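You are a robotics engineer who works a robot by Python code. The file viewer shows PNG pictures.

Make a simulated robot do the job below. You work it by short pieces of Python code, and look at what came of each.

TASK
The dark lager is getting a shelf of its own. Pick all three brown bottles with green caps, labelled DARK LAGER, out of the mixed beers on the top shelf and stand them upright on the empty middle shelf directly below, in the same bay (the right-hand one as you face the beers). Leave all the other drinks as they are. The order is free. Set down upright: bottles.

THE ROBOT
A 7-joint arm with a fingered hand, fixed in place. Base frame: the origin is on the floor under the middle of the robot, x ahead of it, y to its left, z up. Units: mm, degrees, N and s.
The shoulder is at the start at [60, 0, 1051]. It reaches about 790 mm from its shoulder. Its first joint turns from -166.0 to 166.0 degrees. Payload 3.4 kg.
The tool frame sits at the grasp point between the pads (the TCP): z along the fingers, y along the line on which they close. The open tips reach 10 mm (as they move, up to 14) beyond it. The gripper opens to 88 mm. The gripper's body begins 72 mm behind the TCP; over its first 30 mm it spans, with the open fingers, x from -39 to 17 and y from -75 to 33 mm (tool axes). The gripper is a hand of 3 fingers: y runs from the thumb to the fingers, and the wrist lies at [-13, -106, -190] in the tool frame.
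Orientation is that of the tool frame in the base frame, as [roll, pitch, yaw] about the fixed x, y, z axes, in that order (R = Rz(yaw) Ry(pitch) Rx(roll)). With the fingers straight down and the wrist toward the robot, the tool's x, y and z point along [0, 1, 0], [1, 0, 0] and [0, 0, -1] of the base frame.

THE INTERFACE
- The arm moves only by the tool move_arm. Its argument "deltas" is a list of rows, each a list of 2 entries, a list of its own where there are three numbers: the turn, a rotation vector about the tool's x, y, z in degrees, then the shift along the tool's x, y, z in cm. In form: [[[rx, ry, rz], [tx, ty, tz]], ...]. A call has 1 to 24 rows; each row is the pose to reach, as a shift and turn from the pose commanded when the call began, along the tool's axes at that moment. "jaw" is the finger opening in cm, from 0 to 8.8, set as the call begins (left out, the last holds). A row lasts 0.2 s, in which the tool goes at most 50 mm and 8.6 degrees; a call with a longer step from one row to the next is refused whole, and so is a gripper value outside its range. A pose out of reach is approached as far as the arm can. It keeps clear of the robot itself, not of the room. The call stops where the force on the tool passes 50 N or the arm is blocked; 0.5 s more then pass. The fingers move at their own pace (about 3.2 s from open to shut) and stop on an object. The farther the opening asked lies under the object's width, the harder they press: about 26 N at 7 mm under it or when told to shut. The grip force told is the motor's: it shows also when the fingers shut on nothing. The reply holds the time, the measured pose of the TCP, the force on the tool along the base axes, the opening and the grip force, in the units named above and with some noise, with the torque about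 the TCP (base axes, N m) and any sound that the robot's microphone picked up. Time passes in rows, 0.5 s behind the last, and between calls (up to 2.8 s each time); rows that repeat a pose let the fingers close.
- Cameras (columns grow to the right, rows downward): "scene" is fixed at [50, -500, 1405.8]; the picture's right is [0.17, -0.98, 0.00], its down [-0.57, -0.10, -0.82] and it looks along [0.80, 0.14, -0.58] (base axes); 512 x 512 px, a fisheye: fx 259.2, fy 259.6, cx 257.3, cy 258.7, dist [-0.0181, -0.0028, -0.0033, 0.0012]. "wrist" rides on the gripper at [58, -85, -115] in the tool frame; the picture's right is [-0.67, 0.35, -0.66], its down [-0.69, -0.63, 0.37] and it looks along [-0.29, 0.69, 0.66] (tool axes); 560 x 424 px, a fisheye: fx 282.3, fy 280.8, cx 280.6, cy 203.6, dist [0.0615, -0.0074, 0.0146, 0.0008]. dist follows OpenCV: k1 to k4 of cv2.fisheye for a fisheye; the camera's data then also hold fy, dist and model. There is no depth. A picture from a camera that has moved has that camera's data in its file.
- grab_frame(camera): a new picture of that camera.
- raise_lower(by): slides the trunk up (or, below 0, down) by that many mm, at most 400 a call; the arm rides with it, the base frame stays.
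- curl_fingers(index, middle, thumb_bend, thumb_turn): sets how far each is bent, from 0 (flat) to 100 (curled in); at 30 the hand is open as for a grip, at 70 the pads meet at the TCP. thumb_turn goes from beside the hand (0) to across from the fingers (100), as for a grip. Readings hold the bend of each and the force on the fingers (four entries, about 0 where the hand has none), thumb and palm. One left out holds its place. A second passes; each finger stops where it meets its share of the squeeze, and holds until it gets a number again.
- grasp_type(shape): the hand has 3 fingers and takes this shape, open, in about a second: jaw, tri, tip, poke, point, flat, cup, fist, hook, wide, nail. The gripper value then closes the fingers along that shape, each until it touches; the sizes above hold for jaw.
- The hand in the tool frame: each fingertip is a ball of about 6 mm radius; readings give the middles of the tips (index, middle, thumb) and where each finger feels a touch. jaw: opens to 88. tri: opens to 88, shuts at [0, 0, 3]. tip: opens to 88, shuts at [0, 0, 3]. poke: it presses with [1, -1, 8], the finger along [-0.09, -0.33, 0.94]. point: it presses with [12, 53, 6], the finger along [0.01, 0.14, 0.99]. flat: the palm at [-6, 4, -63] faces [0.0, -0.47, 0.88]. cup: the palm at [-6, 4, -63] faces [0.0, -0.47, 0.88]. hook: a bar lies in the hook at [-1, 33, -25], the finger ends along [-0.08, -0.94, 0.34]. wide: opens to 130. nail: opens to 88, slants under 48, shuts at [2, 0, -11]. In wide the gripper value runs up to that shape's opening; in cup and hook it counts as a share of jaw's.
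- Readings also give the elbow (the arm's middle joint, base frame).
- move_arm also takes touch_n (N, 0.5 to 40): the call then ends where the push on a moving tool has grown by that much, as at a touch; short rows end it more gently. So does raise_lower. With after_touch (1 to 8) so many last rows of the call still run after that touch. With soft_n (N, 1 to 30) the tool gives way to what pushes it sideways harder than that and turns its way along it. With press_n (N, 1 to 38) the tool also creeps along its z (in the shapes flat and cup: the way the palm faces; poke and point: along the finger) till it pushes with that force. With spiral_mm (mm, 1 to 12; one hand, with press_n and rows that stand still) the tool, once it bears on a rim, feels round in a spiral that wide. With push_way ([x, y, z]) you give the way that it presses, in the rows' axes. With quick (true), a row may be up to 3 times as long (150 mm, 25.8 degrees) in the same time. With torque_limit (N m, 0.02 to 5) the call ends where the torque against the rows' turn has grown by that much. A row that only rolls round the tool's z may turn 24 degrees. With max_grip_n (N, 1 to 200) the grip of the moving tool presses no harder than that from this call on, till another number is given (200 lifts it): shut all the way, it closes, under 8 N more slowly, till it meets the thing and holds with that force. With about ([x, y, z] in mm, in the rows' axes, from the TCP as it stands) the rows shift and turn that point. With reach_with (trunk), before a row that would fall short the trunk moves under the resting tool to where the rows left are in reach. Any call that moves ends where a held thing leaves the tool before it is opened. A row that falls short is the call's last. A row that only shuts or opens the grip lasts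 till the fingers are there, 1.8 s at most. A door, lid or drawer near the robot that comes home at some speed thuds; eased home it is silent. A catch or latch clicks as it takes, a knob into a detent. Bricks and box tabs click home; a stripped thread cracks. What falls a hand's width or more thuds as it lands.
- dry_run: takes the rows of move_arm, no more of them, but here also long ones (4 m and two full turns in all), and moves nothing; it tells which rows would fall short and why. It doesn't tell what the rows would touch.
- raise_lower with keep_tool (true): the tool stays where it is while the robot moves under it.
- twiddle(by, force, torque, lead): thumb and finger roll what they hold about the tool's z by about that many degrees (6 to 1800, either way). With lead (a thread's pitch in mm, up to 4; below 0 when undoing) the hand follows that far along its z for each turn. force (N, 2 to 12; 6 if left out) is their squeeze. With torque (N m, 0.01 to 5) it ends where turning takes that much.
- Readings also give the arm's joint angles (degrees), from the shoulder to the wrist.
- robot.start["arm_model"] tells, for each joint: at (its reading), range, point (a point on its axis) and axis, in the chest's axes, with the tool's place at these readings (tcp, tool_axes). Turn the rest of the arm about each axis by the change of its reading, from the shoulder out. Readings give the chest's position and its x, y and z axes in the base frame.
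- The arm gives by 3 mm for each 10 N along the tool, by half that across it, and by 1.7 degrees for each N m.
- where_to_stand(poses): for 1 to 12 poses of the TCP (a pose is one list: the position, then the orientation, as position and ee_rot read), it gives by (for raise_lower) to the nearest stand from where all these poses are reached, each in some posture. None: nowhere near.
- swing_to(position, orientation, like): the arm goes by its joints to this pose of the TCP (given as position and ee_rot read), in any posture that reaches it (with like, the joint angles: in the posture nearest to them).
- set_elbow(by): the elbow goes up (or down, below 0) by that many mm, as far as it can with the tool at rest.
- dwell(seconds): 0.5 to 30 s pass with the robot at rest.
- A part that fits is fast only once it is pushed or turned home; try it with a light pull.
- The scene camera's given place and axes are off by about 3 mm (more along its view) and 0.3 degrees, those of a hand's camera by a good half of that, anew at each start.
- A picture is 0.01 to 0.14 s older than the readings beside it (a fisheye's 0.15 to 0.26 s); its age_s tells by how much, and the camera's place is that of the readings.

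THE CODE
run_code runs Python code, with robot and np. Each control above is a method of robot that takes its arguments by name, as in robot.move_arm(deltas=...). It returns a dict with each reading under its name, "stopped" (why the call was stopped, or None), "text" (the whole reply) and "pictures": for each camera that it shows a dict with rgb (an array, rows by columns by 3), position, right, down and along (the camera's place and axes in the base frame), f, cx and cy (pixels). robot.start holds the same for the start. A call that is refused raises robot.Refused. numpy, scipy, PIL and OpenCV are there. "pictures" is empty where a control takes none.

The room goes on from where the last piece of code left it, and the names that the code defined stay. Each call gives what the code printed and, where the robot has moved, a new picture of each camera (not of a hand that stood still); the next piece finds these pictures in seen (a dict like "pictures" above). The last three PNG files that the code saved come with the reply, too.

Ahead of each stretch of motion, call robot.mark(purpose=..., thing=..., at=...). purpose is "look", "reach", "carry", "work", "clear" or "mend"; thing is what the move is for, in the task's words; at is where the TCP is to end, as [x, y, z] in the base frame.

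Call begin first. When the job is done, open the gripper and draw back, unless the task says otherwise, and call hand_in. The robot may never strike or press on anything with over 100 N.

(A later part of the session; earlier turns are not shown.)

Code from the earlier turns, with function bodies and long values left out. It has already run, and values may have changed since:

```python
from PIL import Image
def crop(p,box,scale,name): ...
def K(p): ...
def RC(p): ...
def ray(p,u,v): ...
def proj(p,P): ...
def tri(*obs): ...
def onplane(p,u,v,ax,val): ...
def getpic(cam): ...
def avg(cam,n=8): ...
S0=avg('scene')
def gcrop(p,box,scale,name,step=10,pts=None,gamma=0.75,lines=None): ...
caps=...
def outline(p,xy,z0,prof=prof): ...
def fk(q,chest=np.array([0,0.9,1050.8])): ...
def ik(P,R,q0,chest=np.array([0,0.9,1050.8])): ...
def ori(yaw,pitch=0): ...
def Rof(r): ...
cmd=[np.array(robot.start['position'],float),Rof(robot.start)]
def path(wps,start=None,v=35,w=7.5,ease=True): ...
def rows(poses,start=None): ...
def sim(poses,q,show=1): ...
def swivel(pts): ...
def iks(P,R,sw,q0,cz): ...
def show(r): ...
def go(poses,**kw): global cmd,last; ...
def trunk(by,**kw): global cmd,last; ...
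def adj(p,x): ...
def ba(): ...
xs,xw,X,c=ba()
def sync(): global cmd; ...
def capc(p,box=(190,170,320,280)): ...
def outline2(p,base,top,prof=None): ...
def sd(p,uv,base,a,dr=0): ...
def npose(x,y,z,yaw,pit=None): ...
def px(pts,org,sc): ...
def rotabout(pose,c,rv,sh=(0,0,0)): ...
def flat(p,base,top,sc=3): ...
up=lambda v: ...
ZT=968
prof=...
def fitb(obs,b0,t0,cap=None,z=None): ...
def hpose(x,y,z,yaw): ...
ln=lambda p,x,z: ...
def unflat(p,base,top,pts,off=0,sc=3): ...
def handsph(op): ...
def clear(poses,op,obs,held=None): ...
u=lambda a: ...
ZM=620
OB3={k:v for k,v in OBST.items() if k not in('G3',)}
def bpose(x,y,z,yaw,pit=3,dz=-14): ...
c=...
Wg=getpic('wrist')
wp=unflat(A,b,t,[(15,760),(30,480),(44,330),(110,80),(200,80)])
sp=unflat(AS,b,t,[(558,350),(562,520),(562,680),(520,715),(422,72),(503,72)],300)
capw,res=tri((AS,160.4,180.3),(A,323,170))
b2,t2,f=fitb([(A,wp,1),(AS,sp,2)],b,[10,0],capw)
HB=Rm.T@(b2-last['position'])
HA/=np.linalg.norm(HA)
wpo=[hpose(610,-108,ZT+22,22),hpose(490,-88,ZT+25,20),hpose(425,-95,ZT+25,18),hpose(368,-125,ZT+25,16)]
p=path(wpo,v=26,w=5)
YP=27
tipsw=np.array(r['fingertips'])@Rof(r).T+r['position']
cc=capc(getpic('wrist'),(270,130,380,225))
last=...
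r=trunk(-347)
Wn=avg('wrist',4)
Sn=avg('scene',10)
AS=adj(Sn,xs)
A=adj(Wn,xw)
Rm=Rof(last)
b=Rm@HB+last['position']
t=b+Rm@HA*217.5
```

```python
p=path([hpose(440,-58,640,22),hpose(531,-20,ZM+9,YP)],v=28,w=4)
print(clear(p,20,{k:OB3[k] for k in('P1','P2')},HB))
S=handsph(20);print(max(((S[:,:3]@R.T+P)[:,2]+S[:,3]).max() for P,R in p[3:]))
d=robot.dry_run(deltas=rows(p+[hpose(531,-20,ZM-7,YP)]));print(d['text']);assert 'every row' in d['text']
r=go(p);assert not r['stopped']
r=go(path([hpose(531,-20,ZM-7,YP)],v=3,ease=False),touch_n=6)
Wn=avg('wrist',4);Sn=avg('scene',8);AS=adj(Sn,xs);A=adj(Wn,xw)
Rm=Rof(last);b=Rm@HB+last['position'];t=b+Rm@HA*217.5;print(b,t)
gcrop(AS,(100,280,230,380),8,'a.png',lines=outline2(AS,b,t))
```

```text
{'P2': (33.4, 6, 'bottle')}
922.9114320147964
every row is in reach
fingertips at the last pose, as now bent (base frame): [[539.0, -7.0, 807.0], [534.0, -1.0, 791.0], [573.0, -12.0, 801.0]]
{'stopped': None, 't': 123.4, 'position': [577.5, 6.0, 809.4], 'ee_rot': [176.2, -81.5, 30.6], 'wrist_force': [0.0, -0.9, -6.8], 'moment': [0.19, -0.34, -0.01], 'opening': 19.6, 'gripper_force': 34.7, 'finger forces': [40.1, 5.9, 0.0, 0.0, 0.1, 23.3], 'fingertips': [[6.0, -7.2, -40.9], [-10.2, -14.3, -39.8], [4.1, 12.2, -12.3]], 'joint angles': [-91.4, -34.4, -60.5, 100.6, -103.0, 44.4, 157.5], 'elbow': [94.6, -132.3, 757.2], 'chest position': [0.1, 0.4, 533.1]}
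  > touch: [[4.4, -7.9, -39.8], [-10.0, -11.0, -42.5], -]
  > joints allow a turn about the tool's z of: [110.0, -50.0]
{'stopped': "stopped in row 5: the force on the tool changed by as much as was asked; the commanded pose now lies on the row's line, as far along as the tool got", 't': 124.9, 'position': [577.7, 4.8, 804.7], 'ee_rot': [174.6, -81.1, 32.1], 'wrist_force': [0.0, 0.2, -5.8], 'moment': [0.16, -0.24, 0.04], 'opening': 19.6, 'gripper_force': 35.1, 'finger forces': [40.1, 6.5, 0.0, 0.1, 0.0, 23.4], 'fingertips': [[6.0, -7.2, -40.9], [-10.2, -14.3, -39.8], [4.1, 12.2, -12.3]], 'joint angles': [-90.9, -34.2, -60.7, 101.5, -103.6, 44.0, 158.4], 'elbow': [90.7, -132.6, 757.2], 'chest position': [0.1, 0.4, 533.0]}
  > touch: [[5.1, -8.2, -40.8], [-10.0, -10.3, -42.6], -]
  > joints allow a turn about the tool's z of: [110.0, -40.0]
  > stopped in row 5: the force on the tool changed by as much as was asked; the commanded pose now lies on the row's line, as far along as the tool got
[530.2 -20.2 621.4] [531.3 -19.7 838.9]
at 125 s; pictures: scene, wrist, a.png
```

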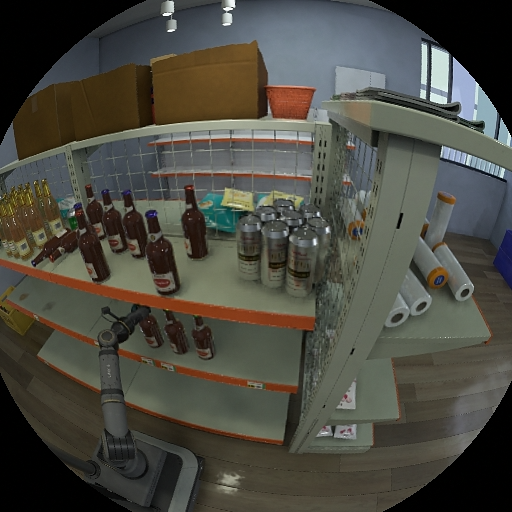

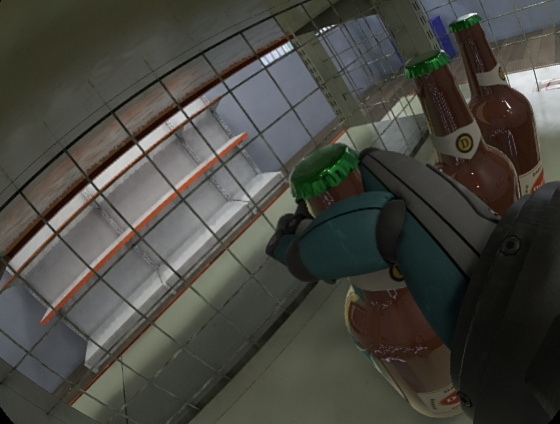

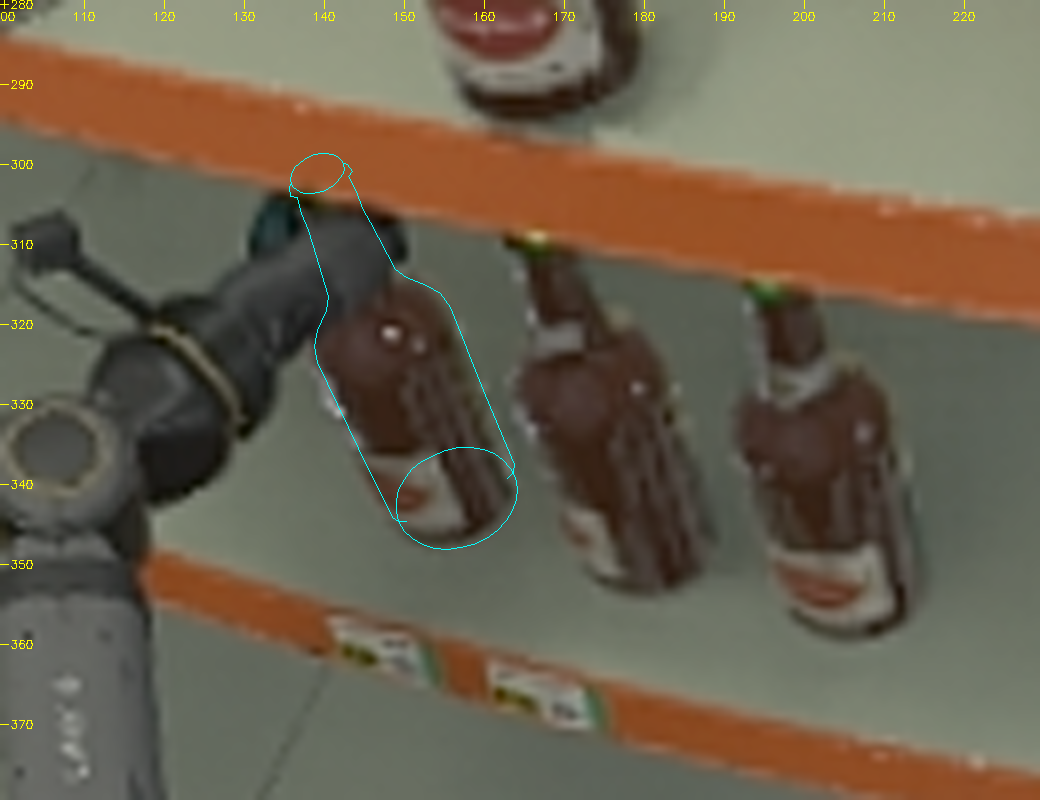

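```python
sync()
end=(np.array([385,-70,808.]),cmd[1])
robot.mark(purpose='clear',thing='third dark lager bottle',at=end[0].tolist())
r=robot.curl_fingers(thumb_bend=42,thumb_turn=100);last=r;show(r);print(r['bend'])
assert r['fingertips'][2][1]<-28
r=robot.curl_fingers(index=44,middle=44);last=r;show(r);print(r['bend'])
if min(r['fingertips'][0][1],r['fingertips'][1][1])<28:
    r=robot.dwell(seconds=0.5);last=r;show(r);print(r['bend'])
assert min(r['fingertips'][0][1],r['fingertips'][1][1])>=26 and r['fingertips'][2][1]<-28
dv=np.r_[u(YP),0]
p=path([(cmd[0]-12*dv+[0,0,1],cmd[1]),(cmd[0]-80*dv+[0,0,2],cmd[1]),end],v=28)
c=clear(p,88,{k:OB3[k] for k in('P1','P2')});print(c)
d=robot.dry_run(deltas=rows(p));print(d['text']);assert 'every row' in d['text'] and all(v[0]>8 for v in c.values())
r=go(p,jaw=8.8)
Wn=avg('wrist',4);Sn=avg('scene',10);AS=adj(Sn,xs);A=adj(Wn,xw)
gcrop(AS,(100,280,230,380),8,'a.png',lines=sum([outline(AS,v,620,prof) for v in[(530,-230),(530,-125),(530,-20)]],[]))
im=np.vstack([S0['rgb'][165:310,0:340],Sn['rgb'][165:310,0:340]]);crop(im,(0,0,340,290),3.5,'b.png')
```

```text
{'stopped': None, 't': 126.0, 'position': [577.7, 4.7, 805.1], 'ee_rot': [174.6, -81.2, 32.1], 'wrist_force': [0.3, -0.2, -4.8], 'moment': [0.18, -0.28, 0.03], 'opening': 36.7, 'gripper_force': 14.5, 'finger forces': [10.0, 5.3, 0.0, 0.1, 0.0, 13.2], 'fingertips': [[5.1, -9.6, -40.7], [-10.2, -14.3, -39.8], [1.3, -37.5, 3.5]], 'joint angles': [-90.9, -34.3, -60.7, 101.6, -103.8, 43.9, 158.6], 'elbow': [90.7, -132.6, 757.2], 'chest position': [0.1, 0.4, 533.1]}
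  > mean force: [-0.11, 0.17, -5.09]
  > touch: [[3.3, -8.2, -43.7], [-10.2, -12.9, -42.5], -]
[95.0, 94.0, 36.0, 100.0]
{'stopped': None, 't': 127.5, 'position': [576.1, 4.0, 804.9], 'ee_rot': [173.2, -81.4, 33.6], 'wrist_force': [-0.7, -0.8, 0.8], 'moment': [0.01, 0.02, 0.05], 'opening': 37.2, 'gripper_force': 1.0, 'finger forces': [0.0, 0.0, 0.0, 0.0, 0.0, 1.1], 'fingertips': [[4.6, 14.8, -8.6], [-8.9, 20.3, -0.9], [0.2, -36.5, 3.6]], 'joint angles': [-90.5, -34.4, -60.5, 102.0, -104.4, 43.7, 159.0], 'elbow': [92.6, -132.0, 758.5], 'chest position': [-0.2, 0.3, 533.1]}
  > mean force: [-0.35, -0.82, -0.58]
[72.0, 59.0, 40.0, 99.0]
{'stopped': None, 't': 128.0, 'position': [576.1, 4.0, 804.9], 'ee_rot': [173.2, -81.4, 33.6], 'wrist_force': [-0.3, -2.1, 0.8], 'moment': [0.0, 0.07, 0.02], 'opening': 42.6, 'gripper_force': 0.5, 'finger forces': [0.1, 0.0, 0.1, 0.1, 0.0, 1.2], 'fingertips': [[4.9, 20.0, -1.7], [-8.4, 35.0, 4.2], [0.2, -36.5, 3.6]], 'joint angles': [-90.5, -34.4, -60.5, 102.0, -104.4, 43.7, 159.0], 'elbow': [92.6, -132.0, 758.5], 'chest position': [-0.2, 0.3, 533.1]}
  > mean force: [0.01, -0.82, 0.65]
[62.0, 44.0, 43.0, 99.0]
Traceback (most recent call last):
  File "code60", line 10, in <module>
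    assert min(r['fingertips'][0][1],r['fingertips'][1][1])>=26 and r['fingertips'][2][1]<-28
           ^^^^^^^^^^^^^^^^^^^^^^^^^^^^^^^^^^^^^^^^^^^^^^^^^^^^^^^^^^^^^^^^^^^^^^^^^^^^^^^^^^
AssertionError
at 128 s; pictures: scene, wrist
```

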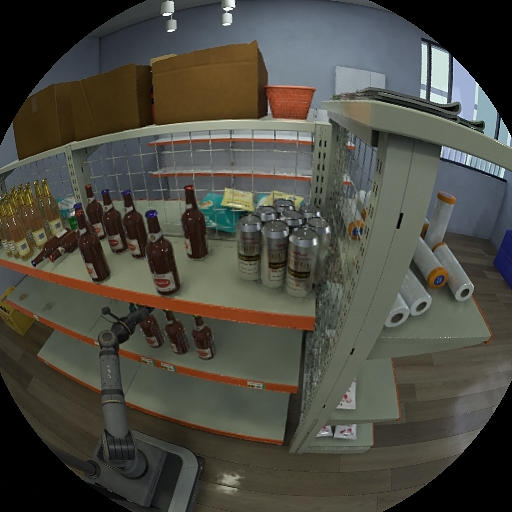

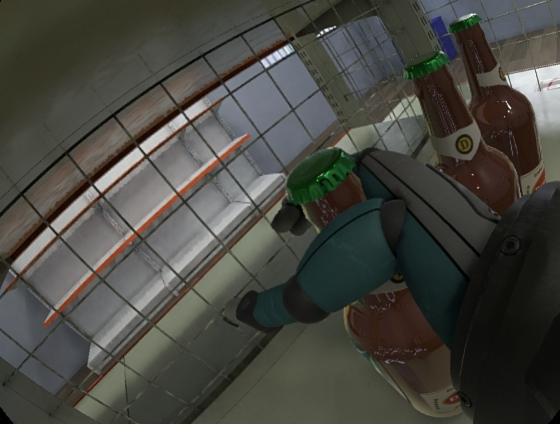

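```python
r=robot.curl_fingers(index=40);last=r;show(r);print(r['bend'])
assert min(r['fingertips'][0][1],r['fingertips'][1][1])>=28 and r['fingertips'][2][1]<-28
dv=np.r_[u(YP),0]
p=path([(cmd[0]-12*dv+[0,0,1],cmd[1]),(cmd[0]-80*dv+[0,0,2],cmd[1]),end],v=28)
c=clear(p,88,{k:OB3[k] for k in('P1','P2')});print(c)
d=robot.dry_run(deltas=rows(p));print(d['text']);assert 'every row' in d['text'] and all(v[0]>8 for v in c.values())
r=go(p,jaw=8.0)
Wn=avg('wrist',4);Sn=avg('scene',10);AS=adj(Sn,xs);A=adj(Wn,xw)
gcrop(AS,(100,280,230,380),8,'a.png',lines=sum([outline(AS,v,620,prof) for v in[(530,-230),(530,-125),(530,-20)]],[]))
im=np.vstack([S0['rgb'][165:310,0:340],Sn['rgb'][165:310,0:340]]);crop(im,(0,0,340,290),3.5,'b.png')
```

```text
{'stopped': None, 't': 129.1, 'position': [576.1, 4.0, 804.9], 'ee_rot': [173.2, -81.4, 33.6], 'wrist_force': [0.6, -1.3, 0.4], 'moment': [0.0, 0.02, 0.06], 'opening': 61.3, 'gripper_force': 0.9, 'finger forces': [0.1, 0.1, 0.1, 0.1, 0.0, 1.1], 'fingertips': [[5.1, 39.1, 4.8], [-8.4, 35.0, 4.2], [0.2, -36.5, 3.6]], 'joint angles': [-90.5, -34.4, -60.5, 102.0, -104.4, 43.7, 159.0], 'elbow': [92.6, -132.0, 758.5], 'chest position': [-0.2, 0.3, 533.1]}
  > mean force: [-0.29, -1.15, 0.85]
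[40.0, 44.0, 42.0, 99.0]
{'P2': (18.3, 3, [-13.0, 53.0, -18.0])}
every row is in reach
fingertips at the last pose, as now bent (base frame): [[407.0, -103.0, 813.0], [403.0, -101.0, 799.0], [371.0, -36.0, 807.0]]
{'stopped': None, 't': 131.6, 'position': [384.0, -69.2, 806.7], 'ee_rot': [173.1, -81.6, 33.7], 'wrist_force': [0.1, 0.2, -0.1], 'moment': [0.02, 0.03, 0.0], 'opening': 80.4, 'gripper_force': 0.2, 'finger forces': [0.0, 0.0, 0.1, 0.0, 0.0, 0.0], 'fingertips': [[5.1, 46.4, 3.9], [-8.9, 46.4, 4.4], [-0.2, -46.4, 1.8]], 'joint angles': [-60.8, -71.3, -24.9, 129.1, -89.3, 58.6, 136.3], 'elbow': [-44.6, -213.2, 647.6], 'chest position': [-1.4, 0.7, 534.4]}
  > joints allow a turn about the tool's z of: [150.0, -60.0]
at 132 s; pictures: scene, wrist, a.png, b.png
```

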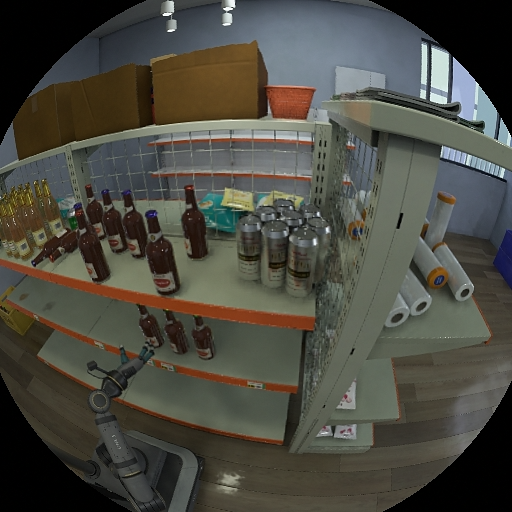

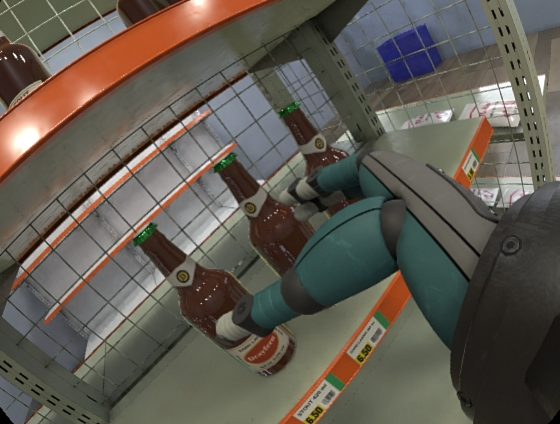

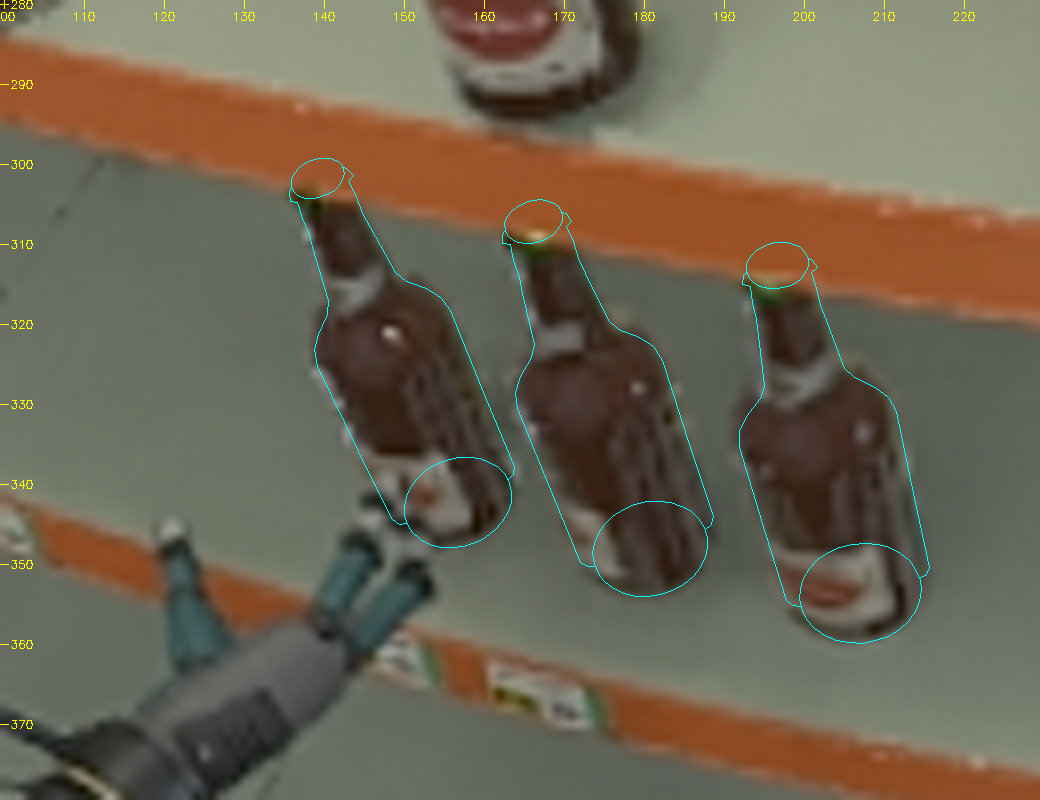

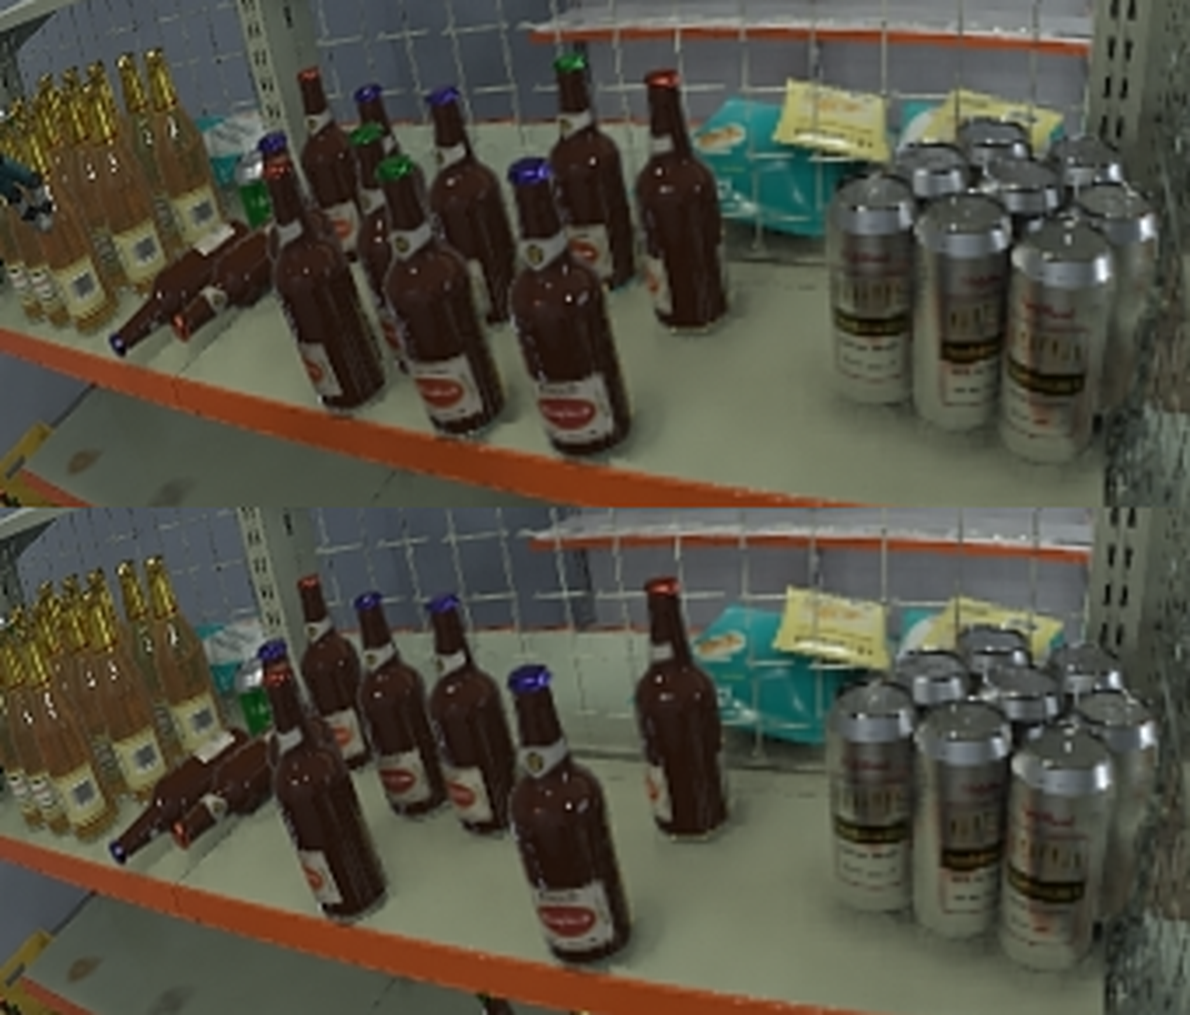

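Request:
hand_in()

```text
Handed in.
```

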